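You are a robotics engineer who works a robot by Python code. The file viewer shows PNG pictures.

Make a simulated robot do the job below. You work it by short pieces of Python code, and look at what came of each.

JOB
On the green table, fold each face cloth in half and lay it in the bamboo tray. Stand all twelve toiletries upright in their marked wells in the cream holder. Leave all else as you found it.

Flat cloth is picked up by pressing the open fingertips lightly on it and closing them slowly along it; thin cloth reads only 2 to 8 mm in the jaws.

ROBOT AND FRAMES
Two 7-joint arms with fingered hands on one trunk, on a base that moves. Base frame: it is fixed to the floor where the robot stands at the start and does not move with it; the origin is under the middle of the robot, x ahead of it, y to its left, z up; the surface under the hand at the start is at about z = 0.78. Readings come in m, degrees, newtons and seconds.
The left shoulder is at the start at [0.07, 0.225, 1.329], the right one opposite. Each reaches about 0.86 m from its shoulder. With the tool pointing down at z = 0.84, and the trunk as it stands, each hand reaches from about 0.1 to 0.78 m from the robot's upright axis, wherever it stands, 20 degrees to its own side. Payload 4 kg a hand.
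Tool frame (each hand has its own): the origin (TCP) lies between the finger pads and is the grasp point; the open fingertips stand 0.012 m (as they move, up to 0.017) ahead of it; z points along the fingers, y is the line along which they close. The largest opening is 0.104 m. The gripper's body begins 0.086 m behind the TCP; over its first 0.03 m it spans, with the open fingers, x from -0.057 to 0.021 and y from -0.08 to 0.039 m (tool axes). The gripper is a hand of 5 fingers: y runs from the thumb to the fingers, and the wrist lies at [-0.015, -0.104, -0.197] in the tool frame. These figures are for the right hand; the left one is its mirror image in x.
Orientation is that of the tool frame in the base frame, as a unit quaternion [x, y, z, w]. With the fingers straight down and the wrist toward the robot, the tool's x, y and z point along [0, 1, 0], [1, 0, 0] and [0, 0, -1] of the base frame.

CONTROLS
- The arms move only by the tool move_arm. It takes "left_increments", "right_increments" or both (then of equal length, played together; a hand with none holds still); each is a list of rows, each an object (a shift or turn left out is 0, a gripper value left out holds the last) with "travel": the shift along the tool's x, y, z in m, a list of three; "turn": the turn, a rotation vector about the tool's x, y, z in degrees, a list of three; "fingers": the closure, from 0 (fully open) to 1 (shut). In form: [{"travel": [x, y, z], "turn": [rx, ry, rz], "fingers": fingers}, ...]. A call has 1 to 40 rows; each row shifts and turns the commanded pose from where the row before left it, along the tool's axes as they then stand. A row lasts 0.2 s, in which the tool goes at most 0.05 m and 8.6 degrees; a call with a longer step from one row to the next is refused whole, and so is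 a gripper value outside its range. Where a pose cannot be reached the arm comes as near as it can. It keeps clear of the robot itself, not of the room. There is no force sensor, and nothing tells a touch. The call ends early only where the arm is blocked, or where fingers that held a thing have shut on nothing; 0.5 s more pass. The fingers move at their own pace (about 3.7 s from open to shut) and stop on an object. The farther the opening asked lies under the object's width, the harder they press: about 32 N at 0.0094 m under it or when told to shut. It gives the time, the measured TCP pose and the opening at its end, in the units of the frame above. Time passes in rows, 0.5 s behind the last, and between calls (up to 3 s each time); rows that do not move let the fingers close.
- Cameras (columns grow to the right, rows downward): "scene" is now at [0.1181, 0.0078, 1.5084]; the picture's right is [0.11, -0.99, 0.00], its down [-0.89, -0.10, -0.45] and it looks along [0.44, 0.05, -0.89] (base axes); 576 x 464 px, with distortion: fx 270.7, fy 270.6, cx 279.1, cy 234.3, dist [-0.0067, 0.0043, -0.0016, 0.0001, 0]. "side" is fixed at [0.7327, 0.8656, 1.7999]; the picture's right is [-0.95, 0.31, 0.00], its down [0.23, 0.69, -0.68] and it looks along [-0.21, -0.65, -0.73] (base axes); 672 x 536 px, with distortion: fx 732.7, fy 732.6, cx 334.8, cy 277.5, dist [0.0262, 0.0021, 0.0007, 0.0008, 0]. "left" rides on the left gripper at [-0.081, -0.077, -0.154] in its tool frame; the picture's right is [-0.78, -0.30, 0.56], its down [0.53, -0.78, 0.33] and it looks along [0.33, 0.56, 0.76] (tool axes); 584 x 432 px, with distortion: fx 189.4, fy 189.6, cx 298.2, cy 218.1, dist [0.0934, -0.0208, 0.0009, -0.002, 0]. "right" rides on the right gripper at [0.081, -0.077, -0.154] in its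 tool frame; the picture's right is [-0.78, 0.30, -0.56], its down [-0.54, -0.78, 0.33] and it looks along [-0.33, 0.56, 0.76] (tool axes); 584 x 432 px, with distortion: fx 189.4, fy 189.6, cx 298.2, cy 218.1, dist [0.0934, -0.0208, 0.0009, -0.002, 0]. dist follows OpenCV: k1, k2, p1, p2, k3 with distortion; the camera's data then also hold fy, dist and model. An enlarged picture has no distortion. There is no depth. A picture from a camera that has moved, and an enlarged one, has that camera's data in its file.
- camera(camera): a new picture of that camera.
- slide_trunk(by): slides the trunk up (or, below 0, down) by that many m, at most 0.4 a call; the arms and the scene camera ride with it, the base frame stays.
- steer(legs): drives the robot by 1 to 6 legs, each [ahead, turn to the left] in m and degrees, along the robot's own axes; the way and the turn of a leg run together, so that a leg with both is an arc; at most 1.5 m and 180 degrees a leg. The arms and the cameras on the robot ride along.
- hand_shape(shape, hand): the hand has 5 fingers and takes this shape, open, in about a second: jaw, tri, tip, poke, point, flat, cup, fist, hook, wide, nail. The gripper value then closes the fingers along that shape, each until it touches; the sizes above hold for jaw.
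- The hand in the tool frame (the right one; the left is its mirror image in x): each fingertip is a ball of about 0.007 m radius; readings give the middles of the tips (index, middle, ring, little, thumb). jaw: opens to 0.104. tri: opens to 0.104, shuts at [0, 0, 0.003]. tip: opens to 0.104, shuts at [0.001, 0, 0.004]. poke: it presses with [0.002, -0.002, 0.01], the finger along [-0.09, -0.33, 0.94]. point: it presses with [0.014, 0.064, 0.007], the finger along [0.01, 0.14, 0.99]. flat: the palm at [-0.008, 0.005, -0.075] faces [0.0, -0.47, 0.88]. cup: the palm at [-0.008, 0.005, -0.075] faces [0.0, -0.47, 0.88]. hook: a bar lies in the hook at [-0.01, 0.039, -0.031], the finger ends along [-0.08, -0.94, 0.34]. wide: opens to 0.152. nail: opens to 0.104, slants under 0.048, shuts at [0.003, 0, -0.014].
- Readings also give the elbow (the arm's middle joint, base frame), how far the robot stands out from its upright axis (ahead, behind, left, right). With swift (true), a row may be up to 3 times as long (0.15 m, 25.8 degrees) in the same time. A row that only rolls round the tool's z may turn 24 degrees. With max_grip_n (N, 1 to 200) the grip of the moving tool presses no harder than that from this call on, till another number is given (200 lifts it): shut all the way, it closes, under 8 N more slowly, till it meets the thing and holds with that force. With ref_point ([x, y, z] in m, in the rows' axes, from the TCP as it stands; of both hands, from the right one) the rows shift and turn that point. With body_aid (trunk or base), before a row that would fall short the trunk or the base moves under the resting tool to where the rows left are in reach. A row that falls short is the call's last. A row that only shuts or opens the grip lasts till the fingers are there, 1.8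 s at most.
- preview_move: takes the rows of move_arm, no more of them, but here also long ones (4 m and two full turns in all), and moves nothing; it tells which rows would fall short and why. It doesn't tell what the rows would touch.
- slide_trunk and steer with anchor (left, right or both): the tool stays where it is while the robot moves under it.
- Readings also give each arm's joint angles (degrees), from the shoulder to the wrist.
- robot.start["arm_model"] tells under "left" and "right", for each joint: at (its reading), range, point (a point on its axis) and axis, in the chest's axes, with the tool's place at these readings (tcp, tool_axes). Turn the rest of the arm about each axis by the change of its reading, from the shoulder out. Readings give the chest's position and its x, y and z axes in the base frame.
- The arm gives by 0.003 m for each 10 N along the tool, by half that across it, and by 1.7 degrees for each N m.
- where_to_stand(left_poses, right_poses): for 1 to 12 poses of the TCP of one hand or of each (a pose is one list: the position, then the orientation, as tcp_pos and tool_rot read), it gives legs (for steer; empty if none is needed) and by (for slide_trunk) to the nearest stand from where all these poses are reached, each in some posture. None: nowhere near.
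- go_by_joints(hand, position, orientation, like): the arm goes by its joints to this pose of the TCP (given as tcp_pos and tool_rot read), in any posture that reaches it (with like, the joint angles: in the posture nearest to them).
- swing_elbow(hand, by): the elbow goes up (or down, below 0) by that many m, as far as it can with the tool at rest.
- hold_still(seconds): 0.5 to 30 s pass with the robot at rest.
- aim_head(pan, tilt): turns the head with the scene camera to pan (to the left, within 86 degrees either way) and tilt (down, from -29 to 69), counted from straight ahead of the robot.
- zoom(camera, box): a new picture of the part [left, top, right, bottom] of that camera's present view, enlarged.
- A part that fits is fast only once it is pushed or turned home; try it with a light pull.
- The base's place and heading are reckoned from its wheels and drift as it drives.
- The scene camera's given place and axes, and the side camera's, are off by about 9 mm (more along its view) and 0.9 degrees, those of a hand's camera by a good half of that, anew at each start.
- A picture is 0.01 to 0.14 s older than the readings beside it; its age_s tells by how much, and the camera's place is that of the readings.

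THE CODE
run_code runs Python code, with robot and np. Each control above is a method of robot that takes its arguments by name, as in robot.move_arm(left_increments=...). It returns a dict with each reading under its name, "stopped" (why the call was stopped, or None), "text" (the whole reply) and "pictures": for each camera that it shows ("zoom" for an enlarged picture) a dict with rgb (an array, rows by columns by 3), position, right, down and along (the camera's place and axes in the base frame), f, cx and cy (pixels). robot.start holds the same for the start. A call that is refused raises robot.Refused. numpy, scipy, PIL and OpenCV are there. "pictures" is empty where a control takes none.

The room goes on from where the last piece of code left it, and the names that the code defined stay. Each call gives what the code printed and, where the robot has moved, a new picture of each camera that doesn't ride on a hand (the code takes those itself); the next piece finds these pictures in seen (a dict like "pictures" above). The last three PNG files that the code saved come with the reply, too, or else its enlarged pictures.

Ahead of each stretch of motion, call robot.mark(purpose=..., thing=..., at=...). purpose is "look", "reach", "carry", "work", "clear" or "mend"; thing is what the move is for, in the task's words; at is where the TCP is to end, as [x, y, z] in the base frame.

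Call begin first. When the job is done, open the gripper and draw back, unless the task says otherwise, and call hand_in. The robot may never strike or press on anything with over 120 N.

Request:
begin()

```text
The code runs in /workdir/runs/start0.
time: 0.0
left_tcp_pos: [0.3474, 0.3132, 1.0061]
left_tool_rot: [0.707, 0.707, -0.001, 0.0]
left_gripper_width: 0.1036
left_shape: jaw
left_fingertips: [[-0.0063, 0.0578, 0.0029], [0.0115, 0.0589, 0.0034], [0.0278, 0.0601, 0.0001], [0.0432, 0.0567, -0.0182], [0.0002, -0.058, 0.0015]]
left_joint angles: [-27.2, 40.3, 15.3, 143.8, 31.3, -78.4, 24.3]
left_elbow: [-0.027, 0.442, 1.1]
right_tcp_pos: [0.5524, -0.0769, 0.9306]
right_tool_rot: [0.707, 0.707, -0.001, -0.001]
right_gripper_width: 0.1036
right_shape: jaw
right_fingertips: [[0.0059, 0.0573, 0.0027], [-0.0105, 0.0587, 0.0039], [-0.0279, 0.0584, -0.0001], [-0.043, 0.0568, -0.0188], [0.0001, -0.0592, 0.0018]]
right_joint angles: [23.6, 11.0, -36.2, 98.5, 0.8, -81.3, 37.4]
right_elbow: [0.215, -0.276, 1.037]
trunk travel left (down, up): [-0.824, 0.116]
robot x, y, heading: [-0.0041, -0.0019, 0.2]
stands out: [0.63, 0.27, 0.52, 0.35]
chest position: [0.0002, 0.0002, 1.3292]
chest axes: [[1.0, 0.0, -0.0001], [0.0, 1.0, -0.0001], [0.0001, 0.0001, 1.0]]
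head pan, tilt: [6.4, 63.4]
at 0 s; pictures: scene, side
```

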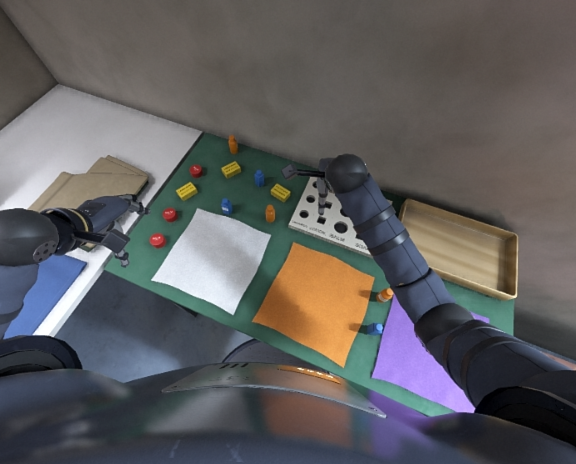

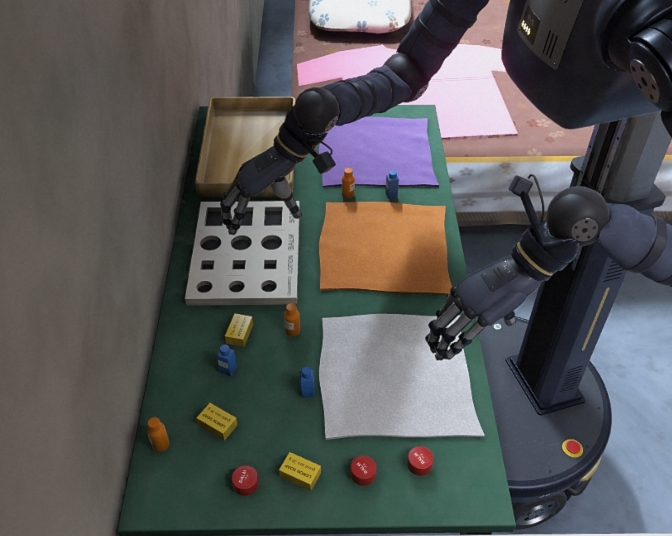

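```python
import numpy as np, cv2, json
from PIL import Image
print(robot.start.keys())
for k,v in robot.start.items():
    if k not in('pictures','text'): print(k, v)
for c,p in robot.start['pictures'].items():
    print(c,{k:(v if k!='rgb' else v.shape) for k,v in p.items()})
z=robot.zoom(camera='side',box=[170,180,330,320])
print(z['text'])
print({k:(v if k!='rgb' else v.shape) for k,v in z['pictures']['zoom'].items()})
z=robot.zoom(camera='side',box=[130,290,350,510])
z=robot.zoom(camera='scene',box=[270,160,400,270])
```

```text
dict_keys(['stopped', 'text', 'time', 'left_tcp_pos', 'left_tool_rot', 'left_gripper_width', 'left_shape', 'left_fingertips', 'left_joint angles', 'left_elbow', 'right_tcp_pos', 'right_tool_rot', 'right_gripper_width', 'right_shape', 'right_fingertips', 'right_joint angles', 'right_elbow', 'trunk travel left (down, up)', 'robot x, y, heading', 'stands out', 'chest position', 'chest axes', 'head pan, tilt', 'pictures', 'arm_model'])
stopped None
time 0.0
left_tcp_pos [0.3474, 0.3132, 1.0061]
left_tool_rot [0.707, 0.707, -0.001, 0.0]
left_gripper_width 0.1036
left_shape jaw
left_fingertips [[-0.0063, 0.0578, 0.0029], [0.0115, 0.0589, 0.0034], [0.0278, 0.0601, 0.0001], [0.0432, 0.0567, -0.0182], [0.0002, -0.058, 0.0015]]
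left_joint angles [-27.2, 40.3, 15.3, 143.8, 31.3, -78.4, 24.3]
left_elbow [-0.027, 0.442, 1.1]
right_tcp_pos [0.5524, -0.0769, 0.9306]
right_tool_rot [0.707, 0.707, -0.001, -0.001]
right_gripper_width 0.1036
right_shape jaw
right_fingertips [[0.0059, 0.0573, 0.0027], [-0.0105, 0.0587, 0.0039], [-0.0279, 0.0584, -0.0001], [-0.043, 0.0568, -0.0188], [0.0001, -0.0592, 0.0018]]
right_joint angles [23.6, 11.0, -36.2, 98.5, 0.8, -81.3, 37.4]
right_elbow [0.215, -0.276, 1.037]
trunk travel left (down, up) [-0.824, 0.116]
robot x, y, heading [-0.0041, -0.0019, 0.2]
stands out [0.63, 0.27, 0.52, 0.35]
chest position [0.0002, 0.0002, 1.3292]
chest axes [[1.0, 0.0, -0.0001], [0.0, 1.0, -0.0001], [0.0001, 0.0001, 1.0]]
head pan, tilt [6.4, 63.4]
arm_model {'left': {'at': [-27.24, 40.26, 15.29, 143.84, 31.33, -78.43, 24.34], 'range': [[-66.0, 170.0], [-23.0, 147.0], [-147.0, 147.0], [2.0, 144.0], [-164.0, 164.0], [-115.0, 115.0], [-172.0, 172.0]], 'point': [[0.0698, 0.1549, 0.0001], [0.0698, 0.2249, 0.0001], [0.0353, 0.2888, -0.0671], [-0.0267, 0.4422, -0.2296], [0.0671, 0.4131, -0.2049], [0.2429, 0.3281, -0.1255], [0.2759, 0.3281, -0.1694]], 'axis': [[0.0, -1.0, -0.0001], [0.8892, 0.0001, -0.4575], [0.3492, -0.6463, 0.6785], [-0.0507, -0.7361, -0.675], [-0.834, 0.403, -0.3768], [-0.329, -0.9115, -0.2468], [-0.6012, 0.0006, 0.7991]], 'slides': [False, False, False, False, False, False, False], 'tcp': [0.3472, 0.3129, -0.3228], 'tool_axes': [[-0.0005, 1.0, -0.0011], [1.0, 0.0005, -0.0008], [-0.0008, -0.0011, -1.0]]}, 'right': {'at': [23.61, 11.02, -36.21, 98.47, 0.82, -81.27, 37.45], 'range': [[-66.0, 170.0], [-23.0, 147.0], [-147.0, 147.0], [2.0, 144.0], [-164.0, 164.0], [-115.0, 115.0], [-172.0, 172.0]], 'point': [[0.0698, -0.1551, 0.0001], [0.0698, -0.2251, 0.0], [0.1088, -0.2441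, -0.089], [0.2153, -0.2766, -0.2923], [0.2966, -0.219, -0.2748], [0.448, -0.0922, -0.201], [0.481, -0.0922, -0.245]], 'axis': [[0.0, -1.0, -0.0001], [-0.9162, 0.0, -0.4007], [0.3933, -0.191, -0.8994], [0.4795, -0.792, 0.3779], [0.718, 0.6016, 0.3499], [0.4866, -0.7934, 0.3656], [0.6008, 0.0001, -0.7994]], 'slides': [False, False, False, False, False, False, False], 'tcp': [0.5522, -0.0772, -0.3984], 'tool_axes': [[-0.0007, 1.0, -0.0004], [1.0, 0.0007, -0.0013], [-0.0013, -0.0004, -1.0]]}}
scene {'position': array([0.1181, 0.0078, 1.5084]), 'right': array([ 1.111e-01, -9.938e-01,  1.000e-04]), 'down': array([-0.8889, -0.0994, -0.4472]), 'along': array([ 0.4444,  0.0496, -0.8944]), 'f': 270.7, 'cx': 279.1, 'cy': 234.3, 'fy': 270.6, 'dist': array([-0.0067,  0.0043, -0.0016,  0.0001,  0.    ]), 'model': 'radial', 'age_s': 0.088, 'rgb': (464, 576, 3)}
right {'position': array([0.476 , 0.0039, 1.0844]), 'right': array([ 0.2962, -0.7767,  0.5559]), 'down': array([-0.7769, -0.5345, -0.3326]), 'along': array([ 0.5555, -0.3334, -0.7618]), 'f': 189.4, 'cx': 298.2, 'cy': 218.1, 'fy': 189.6, 'dist': array([ 0.0934, -0.0208,  0.0009, -0.002 ,  0.    ]), 'model': 'radial', 'age_s': 0.085, 'rgb': (432, 584, 3)}
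left {'position': array([0.2708, 0.2323, 1.1607]), 'right': array([-0.2963, -0.7757, -0.5571]), 'down': array([-0.7766,  0.5352, -0.3322]), 'along': array([ 0.5559,  0.3342, -0.761 ]), 'f': 189.4, 'cx': 298.2, 'cy': 218.1, 'fy': 189.6, 'dist': array([ 0.0934, -0.0208,  0.0009, -0.002 ,  0.    ]), 'model': 'radial', 'age_s': 0.073, 'rgb': (432, 584, 3)}
side {'position': array([0.7327, 0.8656, 1.7999]), 'right': array([-0.9503,  0.3114,  0.    ]), 'down': array([ 0.2274,  0.6939, -0.6832]), 'along': array([-0.2128, -0.6493, -0.7302]), 'f': 732.7, 'cx': 334.8, 'cy': 277.5, 'fy': 732.6, 'dist': array([0.0262, 0.0021, 0.0007, 0.0008, 0.    ]), 'model': 'radial', 'age_s': 0.106, 'rgb': (536, 672, 3)}
3.84 times; it has an f, cx and cy of its own
{'position': array([0.7327, 0.8656, 1.7999]), 'right': array([-0.9503,  0.3114,  0.    ]), 'down': array([ 0.2274,  0.6939, -0.6832]), 'along': array([-0.2128, -0.6493, -0.7302]), 'f': 2813.7, 'cx': 661.3, 'cy': 374.2, 'age_s': 0.106, 'rgb': (538, 672, 3)}
at 0 s; pictures: 002_zoom.png, 003_zoom.png, 004_zoom.png
```

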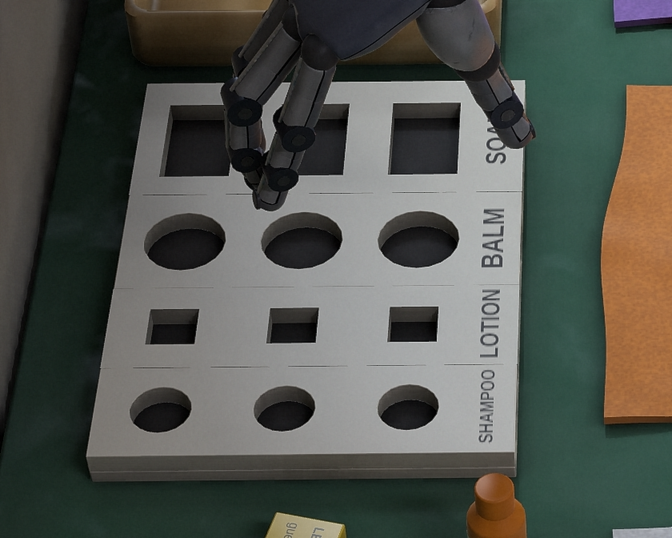

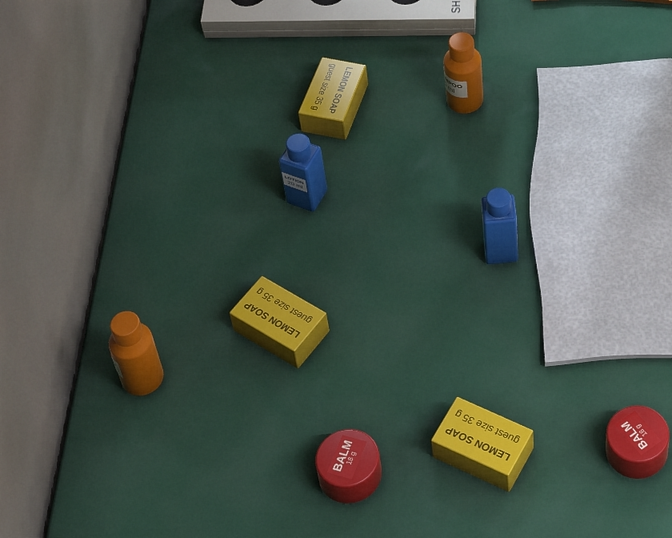

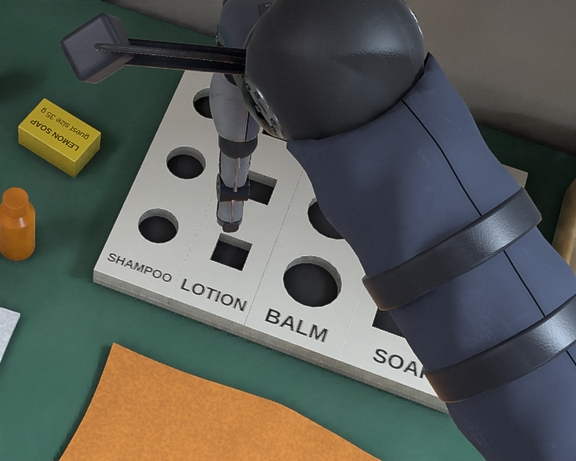

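```python
import os
def save(p,name,scale=1):
    im=Image.fromarray(p['rgb'].astype(np.uint8))
    if scale!=1: im=im.resize((int(im.width*scale),int(im.height*scale)),Image.LANCZOS)
    im.save(name)
P0={}
for c in ['left','right','scene','side']:
    P0[c]=robot.camera(camera=c)['pictures'][c]
save(P0['left'],'l.png',2);save(P0['right'],'r.png',2);save(P0['scene'],'s.png',2)
print(os.listdir('.'))
```

```text
['now.json', '.link', 'r.png', '.new', '.mark', 's.png', '.shown', 'l.png', 'printed.txt', 'pics']
at 0 s; pictures: l.png, r.png, s.png
```

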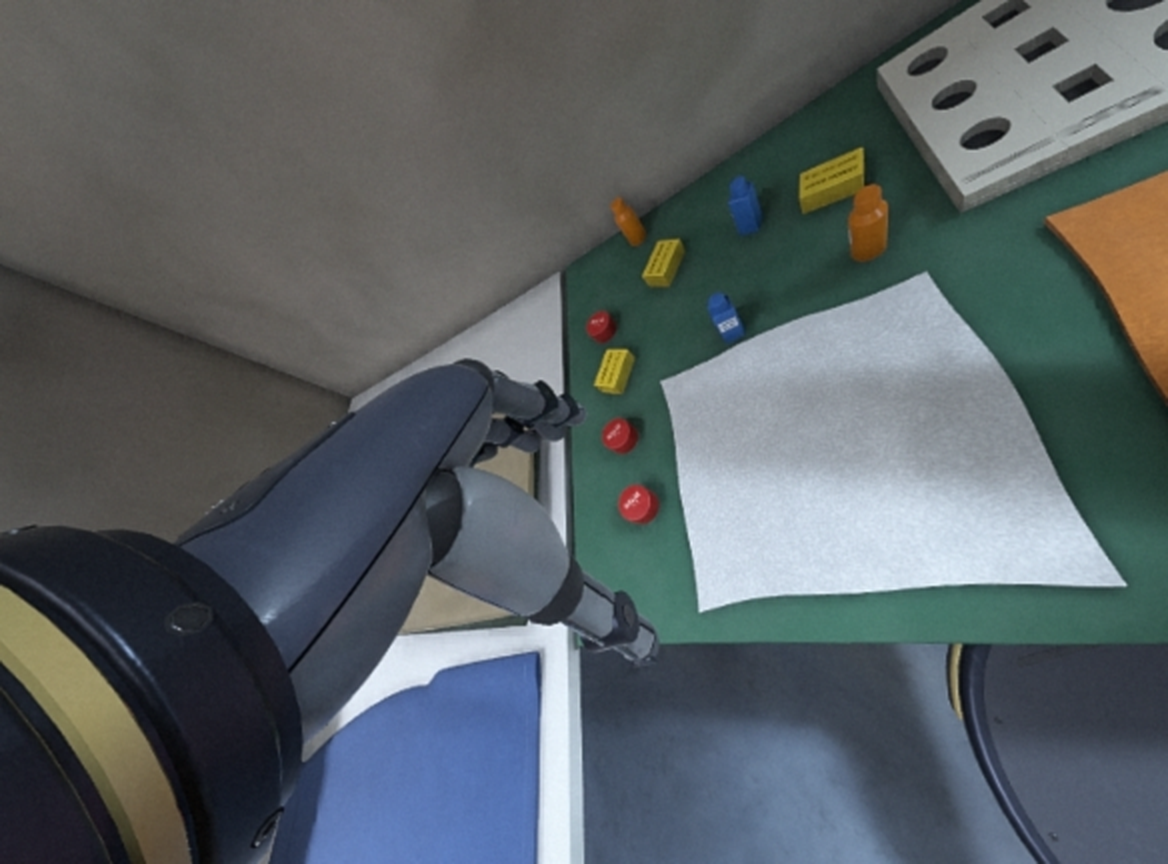

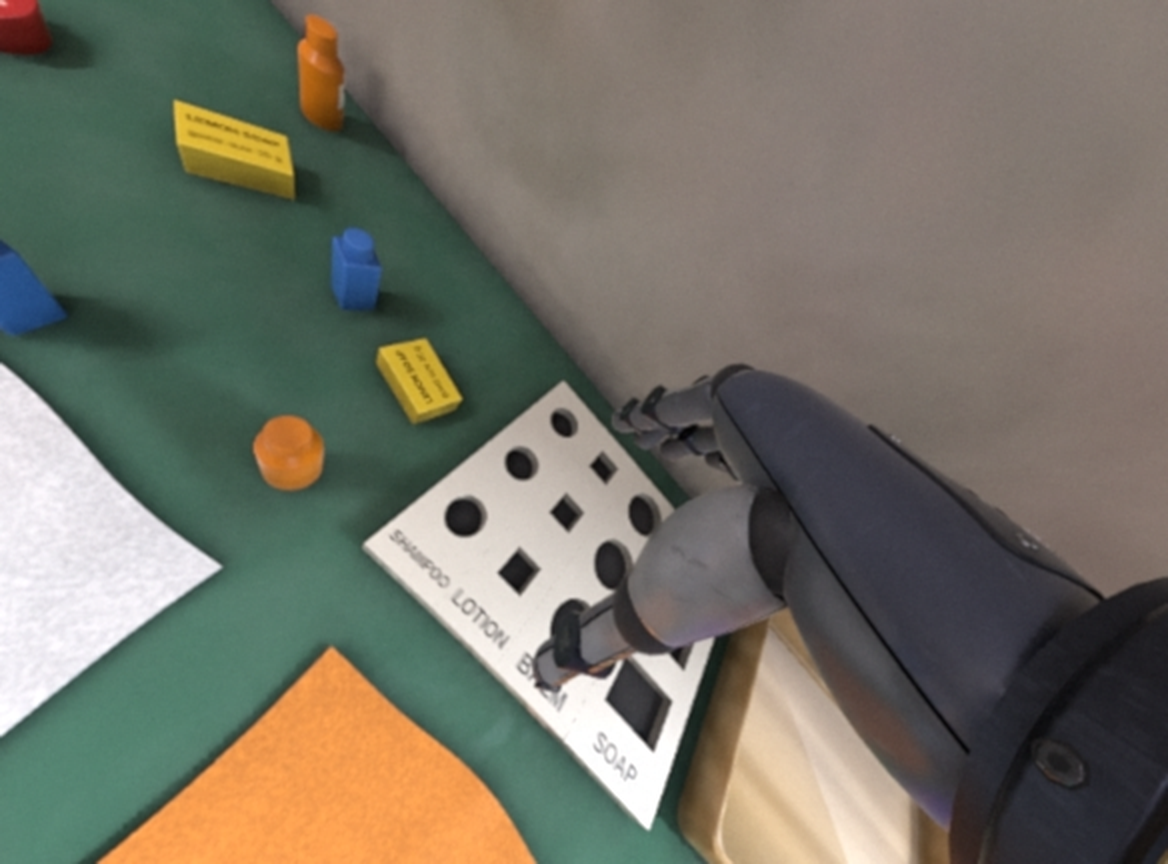

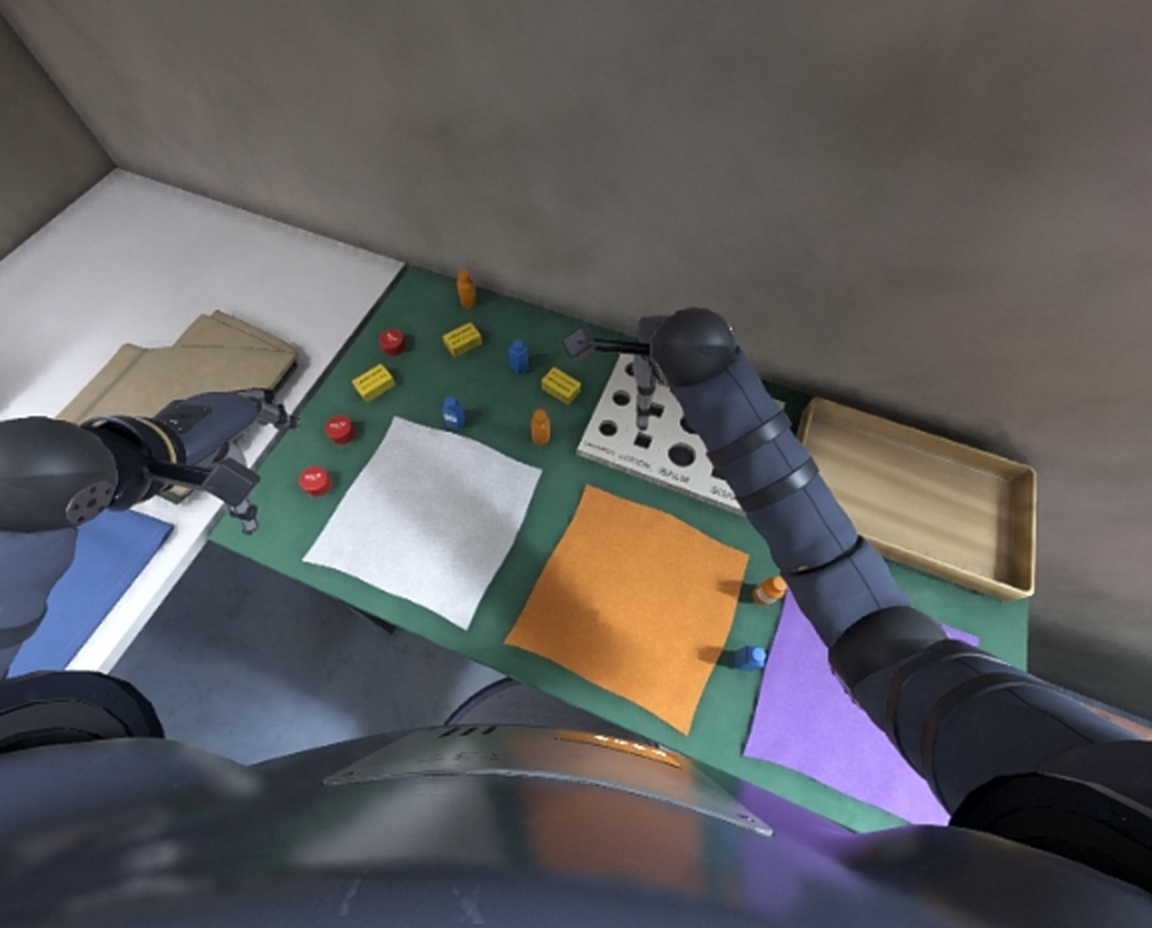

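```python
from scipy.spatial.transform import Rotation as Rot
def camRT(p):
    R=np.array([p['right'],p['down'],p['along']],float)
    u,s,vt=np.linalg.svd(R); R=u@vt
    return R,np.array(p['position'],float)
def camK(p):
    return np.array([[p['f'],0,p['cx']],[0,p.get('fy',p['f']),p['cy']],[0,0,1.]]), np.array(p.get('dist',np.zeros(5)),float)
def proj(p,X):
    X=np.atleast_2d(np.array(X,float)); R,t=camRT(p); K,d=camK(p)
    Y=(X-t)@R.T
    x=Y[:,0]/Y[:,2]; y=Y[:,1]/Y[:,2]; r2=x*x+y*y
    k=1+d[0]*r2+d[1]*r2*r2+d[4]*r2**3
    xd=x*k+2*d[2]*x*y+d[3]*(r2+2*x*x); yd=y*k+d[2]*(r2+2*y*y)+2*d[3]*x*y
    uv=np.stack([K[0,0]*xd+K[0,2],K[1,1]*yd+K[1,2]],1)
    uv[(Y[:,2]<=0)|((r2>3.6)&(abs(d[0])>0.05))]=-1e4
    return uv
def ray(p,uv):
    uv=np.atleast_2d(np.array(uv,float)); R,t=camRT(p); K,d=camK(p)
    n=cv2.undistortPointsIter(uv.reshape(-1,1,2),K,d,None,None,(cv2.TERM_CRITERIA_COUNT|cv2.TERM_CRITERIA_EPS,50,1e-9)).reshape(-1,2)
    D=np.c_[n,np.ones(len(n))]@R
    return t,D/np.linalg.norm(D,axis=1,keepdims=True)
def onz(p,uv,z):
    t,D=ray(p,uv); return t+D*((z-t[2])/D[:,2])[:,None]
def tri(obs):
    A=np.zeros((3,3));b=np.zeros(3);L=[]
    for p,uv in obs:
        t,D=ray(p,uv);d=D[0];M=np.eye(3)-np.outer(d,d);A+=M;b+=M@t;L.append((M,t))
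    X=np.linalg.solve(A,b)
    return X,[float(np.linalg.norm(M@(X-t))) for M,t in L]
def ortho(p,z,x0,x1,y0,y1,res=0.001,grid=0.05):
    xs=np.arange(x1,x0,-res); ys=np.arange(y1,y0,-res)
    XX,YY=np.meshgrid(xs,ys,indexing='ij')
    uv=proj(p,np.c_[XX.ravel(),YY.ravel(),np.full(XX.size,z)]).astype(np.float32)
    im=cv2.remap(p['rgb'].astype(np.uint8),uv[:,0].reshape(XX.shape),uv[:,1].reshape(XX.shape),cv2.INTER_CUBIC).copy()
    if grid:
        for x in np.arange(np.ceil(x0/grid)*grid,x1,grid):
            r=int(round((x1-x)/res)); im[r:r+1]=im[r:r+1]//2+100; cv2.putText(im,'%.2f'%x,(2,r-2),0,0.4,(255,255,0),1)
        for y in np.arange(np.ceil(y0/grid)*grid,y1,grid):
            c=int(round((y1-y)/res)); im[:,c:c+1]=im[:,c:c+1]//2+100; cv2.putText(im,'%.2f'%y,(c+2,12),0,0.4,(255,255,0),1)
    return im
Image.fromarray(ortho(P0['side'],0.78,-0.05,0.9,-0.8,0.6,grid=0.1)).save('a.png')
Image.fromarray(ortho(P0['scene'],0.78,-0.05,0.9,-0.8,0.6,grid=0.1)).save('b.png')
print(os.listdir('pics'))
```

```text
['001_scene.png', '004_zoom.png', '000_scene.png', '003_zoom.json', '000_left.json', '000_left.png', '007_scene.png', '008_side.json', '002_zoom.json', '000_scene.json', '001_side.png', '001_side.json', '000_right.png', '007_scene.json', '006_right.json', '004_zoom.json', '005_left.json', '000_side.json', '008_side.png', '006_right.png', '005_left.png', '003_zoom.png', '002_zoom.png', '001_scene.json', '000_right.json', '000_side.png']
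at 0 s; pictures: a.png, b.png
```

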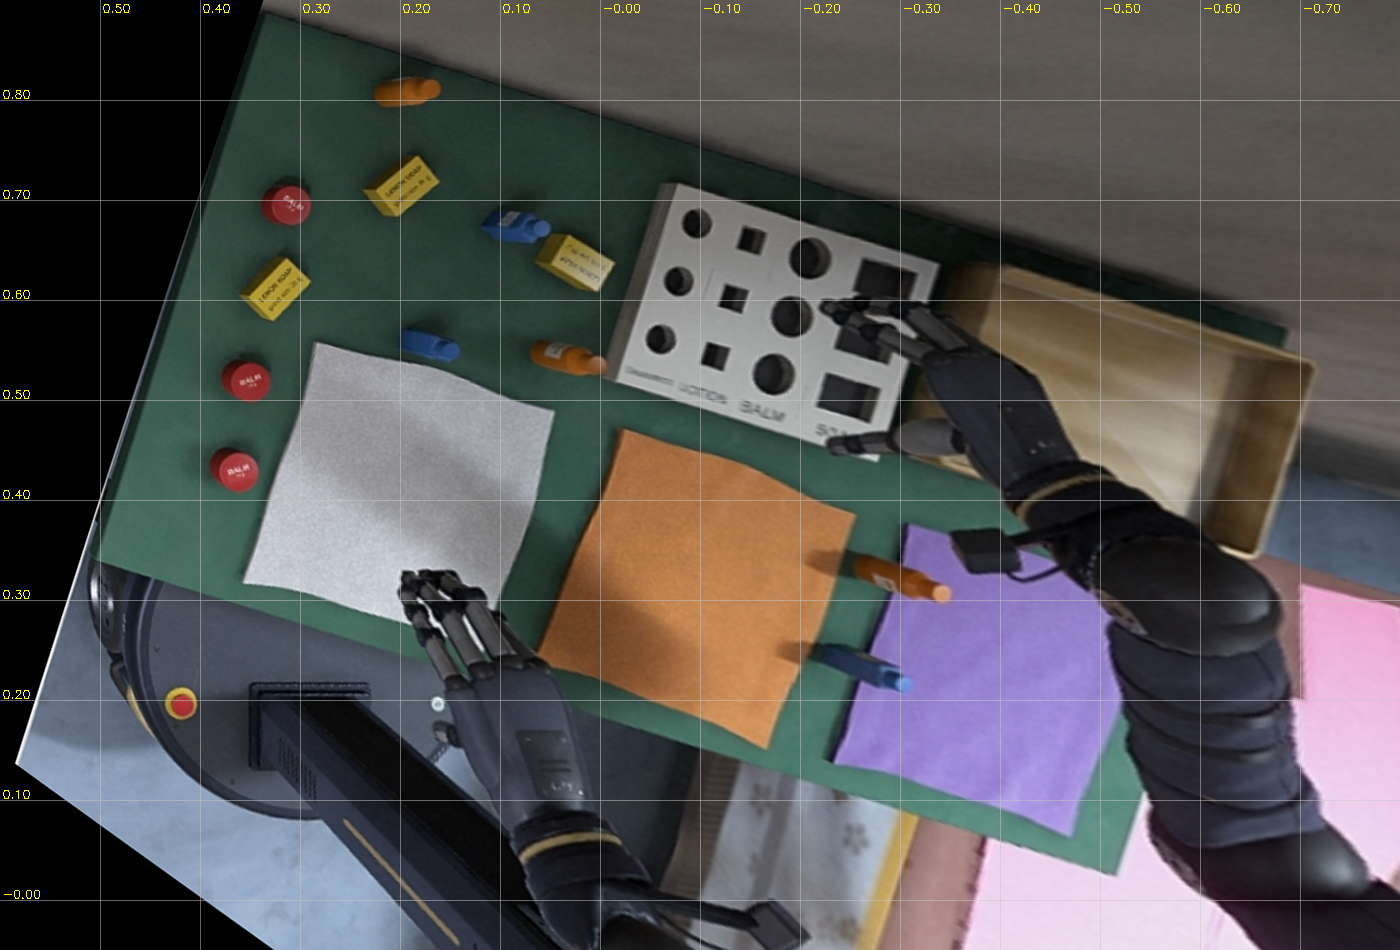

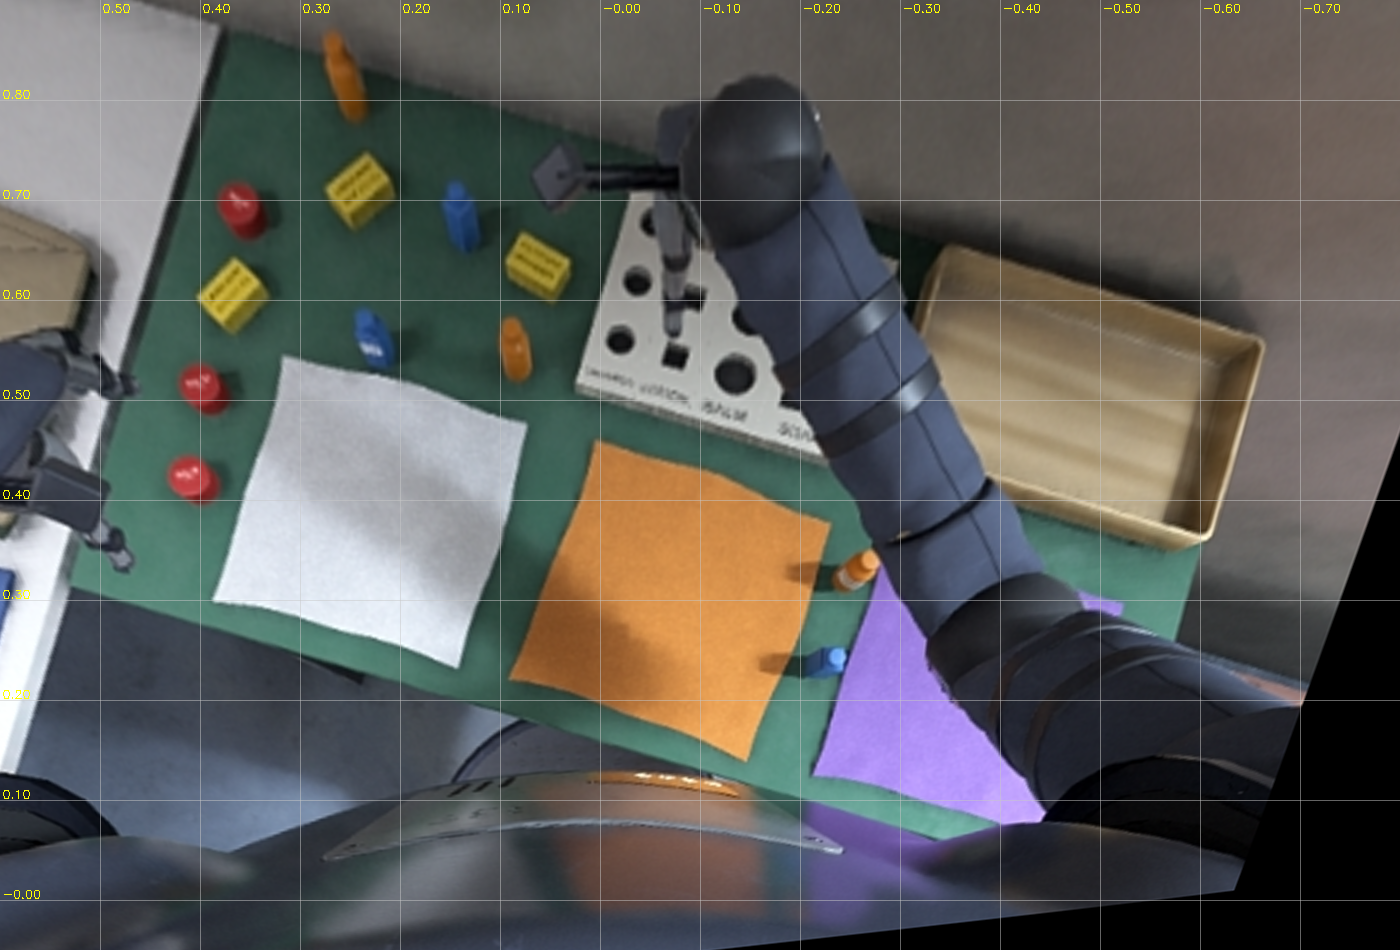

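```python
def zoomat(cam,uv,mag=6):
    W,H={'scene':(576,464),'side':(672,536),'left':(584,432),'right':(584,432)}[cam]
    w,h=W/mag,H/mag
    l=min(max(uv[0]-w/2,0),W-w); t=min(max(uv[1]-h/2,0),H-h)
    return robot.zoom(camera=cam,box=[int(l),int(t),int(l+w),int(t+h)])['pictures']['zoom']
def norm_xy(p,uv):
    K,d=camK(p)
    return cv2.undistortPointsIter(np.array(uv,float).reshape(-1,1,2),K,d,None,None,(3,50,1e-9)).reshape(-1,2)
# coarse picks in native pixels
picks={
'side':dict(w_fl=(325,438),w_fr=(322,318),w_nl=(485,436),o_fl=(320,289),o_fr=(326,202),o_nl=(450,293),o_nr=(445,207),p_fl=(322,185),p_nl=(439,186),p_nr=(428,119),h_nl=(297,297),h_fl=(186,298),h_fr=(200,201),h_nr=(300,201),t_nl=(514,527),t_nr=(435,105)),
'scene':dict(w_fl=(197.5,208),w_fr=(270.5,235),w_nl=(151.5,280),w_nr=(233.5,314),o_fl=(293,242),o_fr=(374,277),o_nl=(252.5,321),o_nr=(344,367),p_nl=(371.5,377),p_fr=(489,318),h_nl=(288,225),t_nl=(104,268)),
'left':dict(w_fl=(330.5,190.5),w_fr=(463.5,136),w_nl=(349.5,305.5),w_nr=(563,292.5),o_fl=(523,108.5),h_nl=(482,98),h_fl=(438.5,34.5)),
'right':dict(w_fr=(110.5,283.5),o_fl=(165.5,323),h_nl=(181,272),h_fl=(282,190),h_nr=(324,414))}
tiles={}
for cam,d in picks.items():
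    for n,uv in d.items():
        z=zoomat(cam,uv,6)
        xy=norm_xy(P0[cam],[uv])[0]
        c=np.array([z['f']*xy[0]+z['cx'],z['f']*xy[1]+z['cy']])
        tiles[cam,n]=(z,c)
def montage(items,name,S=120,k=2,cols=6):
    rows=(len(items)+cols-1)//cols
    M=np.zeros((rows*S*k,cols*S*k,3),np.uint8)
    for i,(lab,img,c) in enumerate(items):
        A=np.array([[k,0,S*k/2-k*c[0]],[0,k,S*k/2-k*c[1]]],float)
        t=cv2.warpAffine(img.astype(np.uint8),A,(S*k,S*k),flags=cv2.INTER_CUBIC)
        m=S*k//2
        for a,b in [((m-14,m),(m-4,m)),((m+4,m),(m+14,m)),((m,m-14),(m,m-4)),((m,m+4),(m,m+14))]: cv2.line(t,a,b,(255,0,0),1)
        cv2.putText(t,lab,(3,14),0,0.5,(255,255,0),1); t[0]=255;t[:,0]=255
        M[(i//cols)*S*k:(i//cols+1)*S*k,(i%cols)*S*k:(i%cols+1)*S*k]=t
    Image.fromarray(M).save(name)
for key,(z,c) in tiles.items():
    g=cv2.cvtColor(z['rgb'].astype(np.uint8),cv2.COLOR_RGB2GRAY)
    try:
        c2=cv2.cornerSubPix(g,np.array([[c]],np.float32),(9,9),(-1,-1),(3,40,0.01))[0,0]
    except Exception as e: c2=c
    tiles[key]=(z,np.array(c2,float))
items=[(a+' '+b,z['rgb'],c) for (a,b),(z,c) in tiles.items()]
montage(items[:20],'a.png',S=80,k=3,cols=5);montage(items[20:],'b.png',S=80,k=3,cols=5)
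```

```text
at 0 s; pictures: a.png, b.png
```

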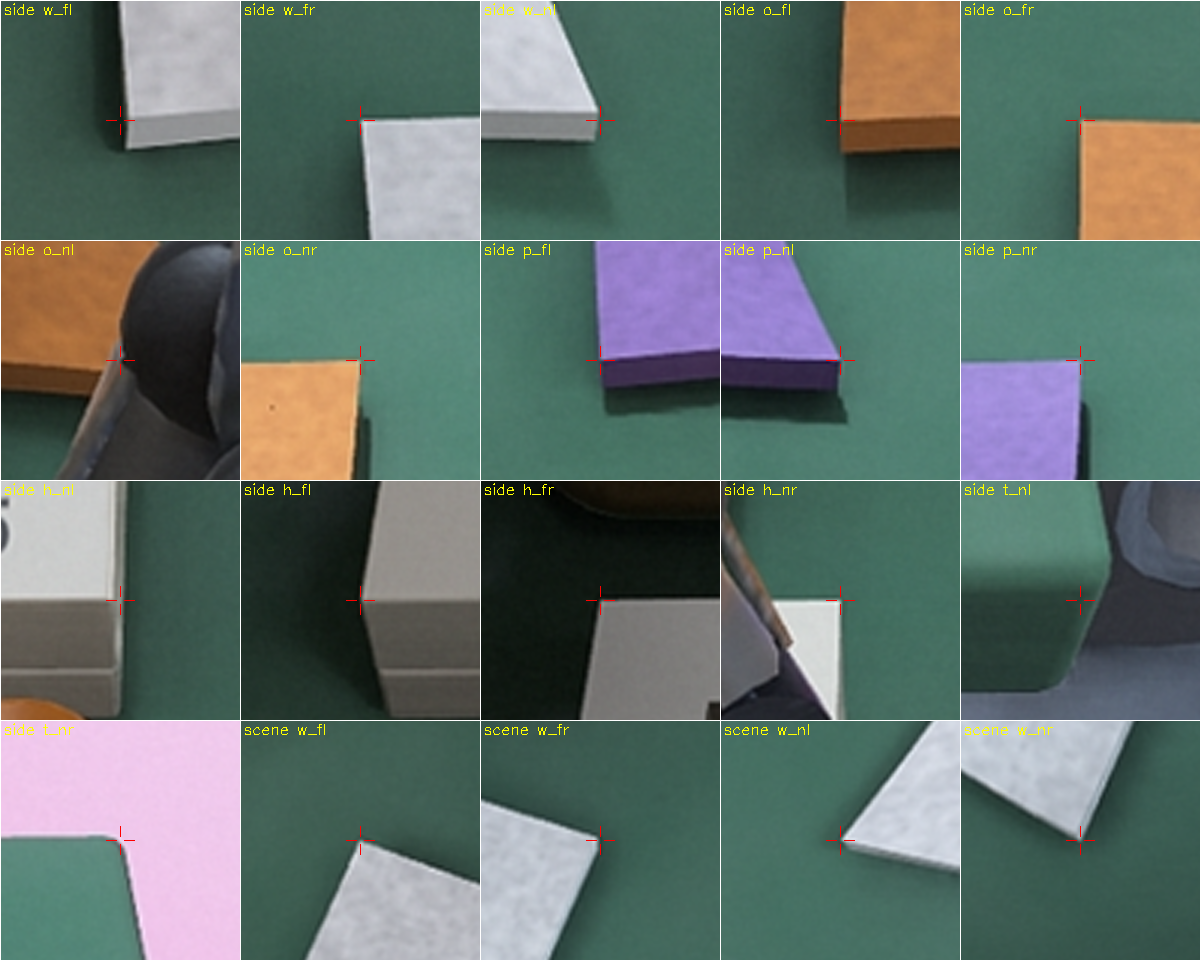

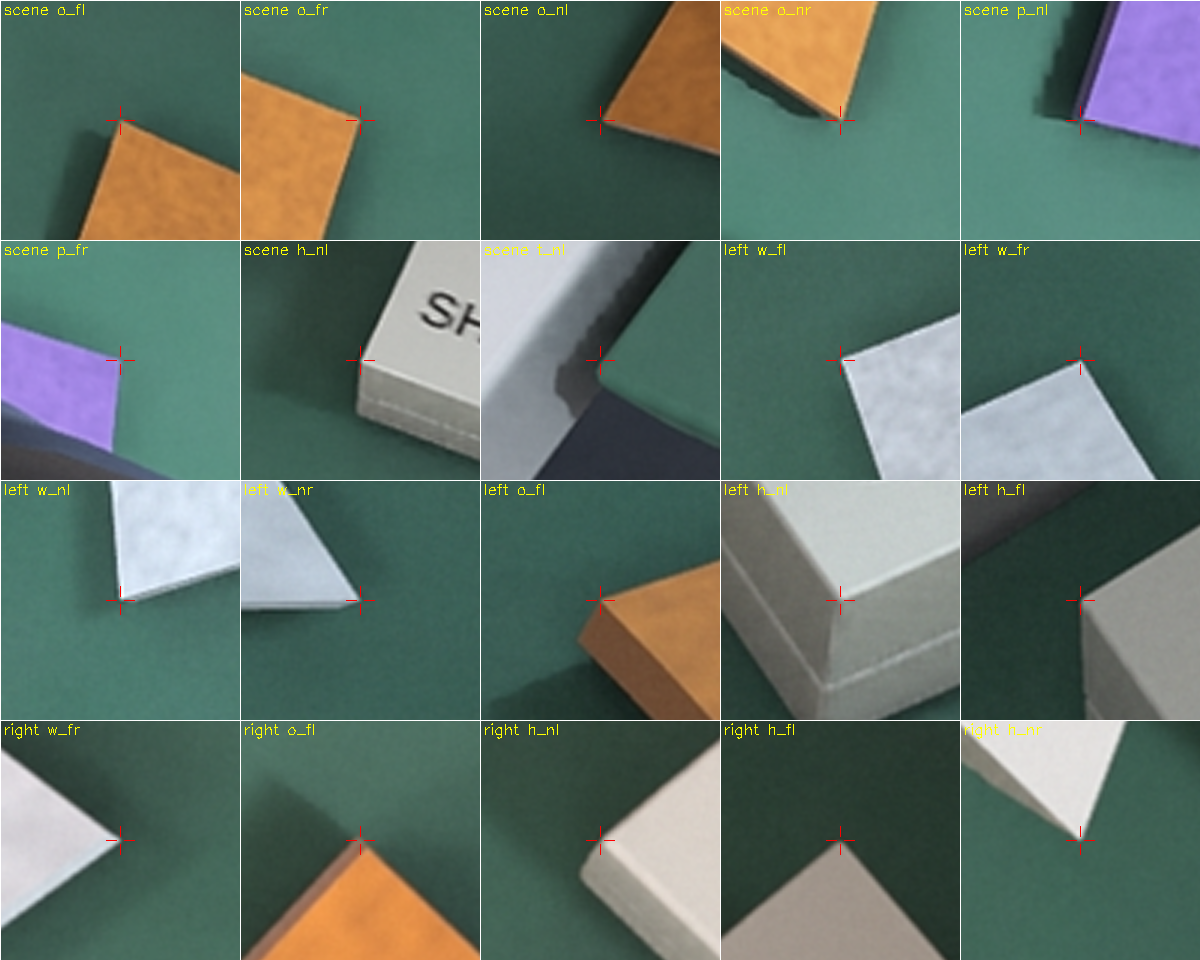

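```python
from scipy.optimize import least_squares
OBS=[]  # (cam, pic(nominal), name, uv, weight)
def slim(z): return {k:v for k,v in z.items() if k!='rgb'}
for (cam,n),(z,c) in tiles.items():
    if n.startswith('t_') or (cam,n)==('side','o_nl'): continue
    c=c.copy()
    if (cam,n)==('side','w_fl'): c+= [2,-1]
    if (cam,n)==('side','w_nl'): c+= [-0.5,-3]
    if (cam,n)==('side','h_nl'): c+= [0,0]
    OBS.append((cam,slim(z),n,c,1.0))
CORR={c:np.zeros(6) for c in ['scene','side','left','right']}
def fix(cam,p,corr=None):
    c=CORR[cam] if corr is None else corr
    R,t=camRT(p)
    q=dict(p); R2=Rot.from_rotvec(c[3:]).as_matrix()@R
    q['position']=t+R.T@c[:3]; q['right'],q['down'],q['along']=R2
    return q
KNOWN={}
def tips(r,h):
    R=Rot.from_quat(r[h+'_tool_rot']).as_matrix()
    return np.array(r[h+'_tcp_pos'])+np.array(r[h+'_fingertips'])@R.T
PTS={}
def BA(flat=(),verbose=True):
    cams=list(CORR)
    cnt={}
    for o in OBS: cnt[o[2]]=cnt.get(o[2],0)+1
    names=[n for n in cnt if n not in KNOWN and cnt[n]>=2]
    for n in names:
        if n not in PTS: PTS[n]=tri([(fix(o[0],o[1]),o[3]) for o in OBS if o[2]==n])[0]
    ob=[o for o in OBS if o[2] in names or o[2] in KNOWN]
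    x0=np.concatenate([CORR[c] for c in cams]+[PTS[n] for n in names])
    pre=[(camRT(o[1]),norm_xy(o[1],[o[3]])[0]) for o in ob]
    def res(x,det=False):
        C={c:x[6*i:6*i+6] for i,c in enumerate(cams)}
        RC={c:Rot.from_rotvec(C[c][3:]).as_matrix() for c in cams}
        P=dict(KNOWN);P.update({n:x[24+3*i:27+3*i] for i,n in enumerate(names)})
        r=[]
        for o,((R,t),xy) in zip(ob,pre):
            Y=RC[o[0]]@(R@(P[o[2]]-t)-C[o[0]][:3])
            d=np.r_[xy,1];d/=np.linalg.norm(d)
            e=np.cross(Y,d)
            r.append(e/0.0004*o[4])
        if det: return r
        r=list(np.concatenate(r))
        for c in cams:
            s=1 if c in('scene','side') else 0.55
            r+=list(C[c][:3]/(np.array([0.005,0.005,0.009])*s))+list(C[c][3:]/(np.radians(0.55)*s))
        for grp,sg in flat:
            zs=np.array([P[n][2] for n in names if n[:2] in grp]); r+=list((zs-zs.mean())/sg)
        return np.array(r)
    s=least_squares(res,x0,loss='soft_l1',f_scale=2,x_scale=0.001)
    for i,c in enumerate(cams): CORR[c]=s.x[6*i:6*i+6]
    for i,n in enumerate(names): PTS[n]=s.x[24+3*i:27+3*i]
    if verbose:
        for c in cams: print(c,np.round(CORR[c][:3]*1000,1),np.round(np.degrees(CORR[c][3:]),2))
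        rr=res(s.x,True)
        e=[np.linalg.norm(r)*0.4/o[4] for o,r in zip(ob,rr)]
        print('rms mm',np.sqrt(np.mean(np.square(e))),[(o[0],o[2],round(x,1)) for o,x in zip(ob,e) if x>0.9])
    return s
FLAT=[(('w_','o_','p_'),0.0004),(('h_',),0.0002)]
s=BA(FLAT)
for n in PTS: print(n,np.round(PTS[n],4))
R0=robot.start
items=[];tipt={}
for cam in ['scene','side','left','right']:
    for h in ['left','right']:
        if cam in('left','right') and cam!=h: continue
        T=tips(R0,h)
        for grp,idx in (('f',[0,1,2,3]),('t',[4])):
            uv=proj(fix(cam,P0[cam]),T[idx]).mean(0)
            z=zoomat(cam,uv,6); zc=fix(cam,z); im=z['rgb'].astype(np.uint8).copy()
            for X in T:
                c=proj(zc,X)[0]; rad=0.007*z['f']/np.dot(X-zc['position'],zc['along'])
                cv2.circle(im,(int(c[0]*16),int(c[1]*16)),int(rad*16),(0,255,0),1,cv2.LINE_AA,4)
            items.append((cam+' '+h+grp,im,proj(zc,T[idx]).mean(0))); tipt[cam,h,grp]=z
montage(items,'a.png',S=180,k=2,cols=4)
```

```text
scene [ 3.9 -7.8  5. ] [-0.16 -1.27 -0.68]
side [ 2.8 -3.2 -2.3] [-0.1  -0.15 -0.16]
left [ 0.5  1.1 -2.7] [-0.35 -0.04 -0.39]
right [-1.6 -0.6  2.3] [-0.26  0.49  0.31]
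rms mm 0.26387232968425994 []
w_fl [0.5536 0.2876 0.7925]
w_fr [0.4835 0.0504 0.7917]
w_nl [0.3144 0.3612 0.7922]
o_fl [ 0.4666 -0.0164  0.793 ]
o_fr [ 0.3805 -0.2473  0.7922]
o_nr [ 0.1472 -0.1576  0.7924]
p_nl [ 0.1325 -0.2233  0.7924]
h_nl [0.5162 0.0019 0.8053]
h_fl [ 0.7101 -0.0593  0.8053]
h_nr [ 0.4357 -0.2539  0.8053]
w_nr [0.2442 0.1236 0.7922]
at 0 s; pictures: a.png
```

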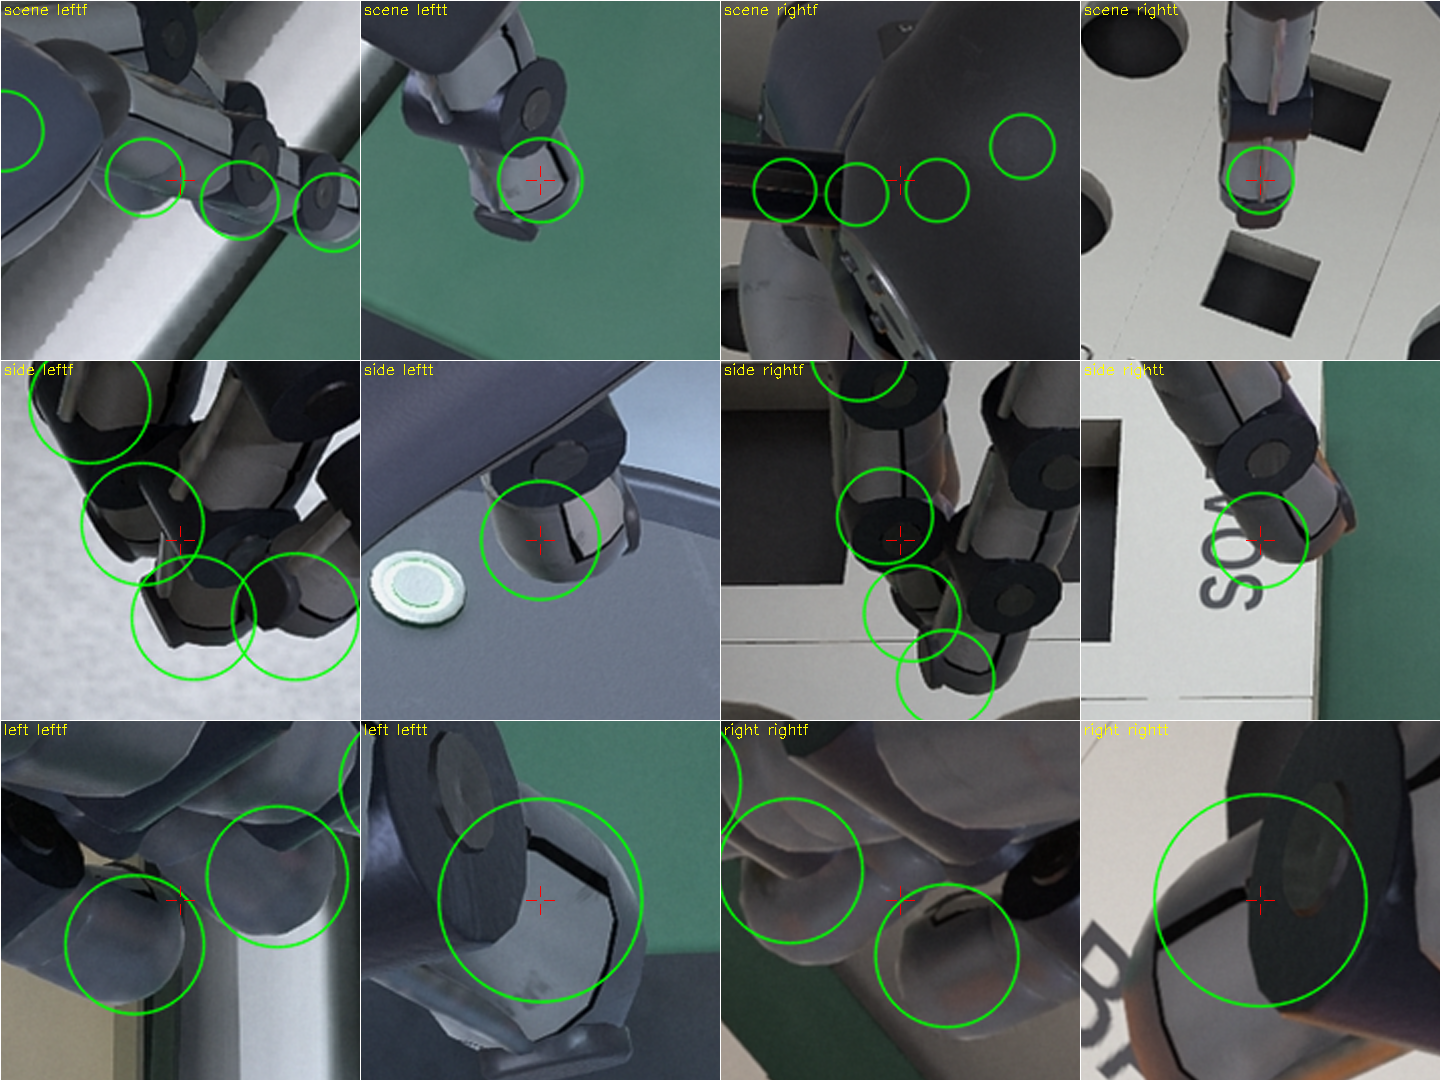

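```python
Zt1=robot.zoom(camera='side',box=[180,85,330,205])['pictures']['zoom']
Zt2=robot.zoom(camera='scene',box=[385,185,530,305])['pictures']['zoom']
Zc=robot.zoom(camera='side',box=[310,100,470,230])['pictures']['zoom']
save(Zt1,'a.png',1.5);save(Zt2,'b.png',1.5);save(Zc,'c.png',1.5)
```

```text
at 0 s; pictures: a.png, b.png, c.png
```

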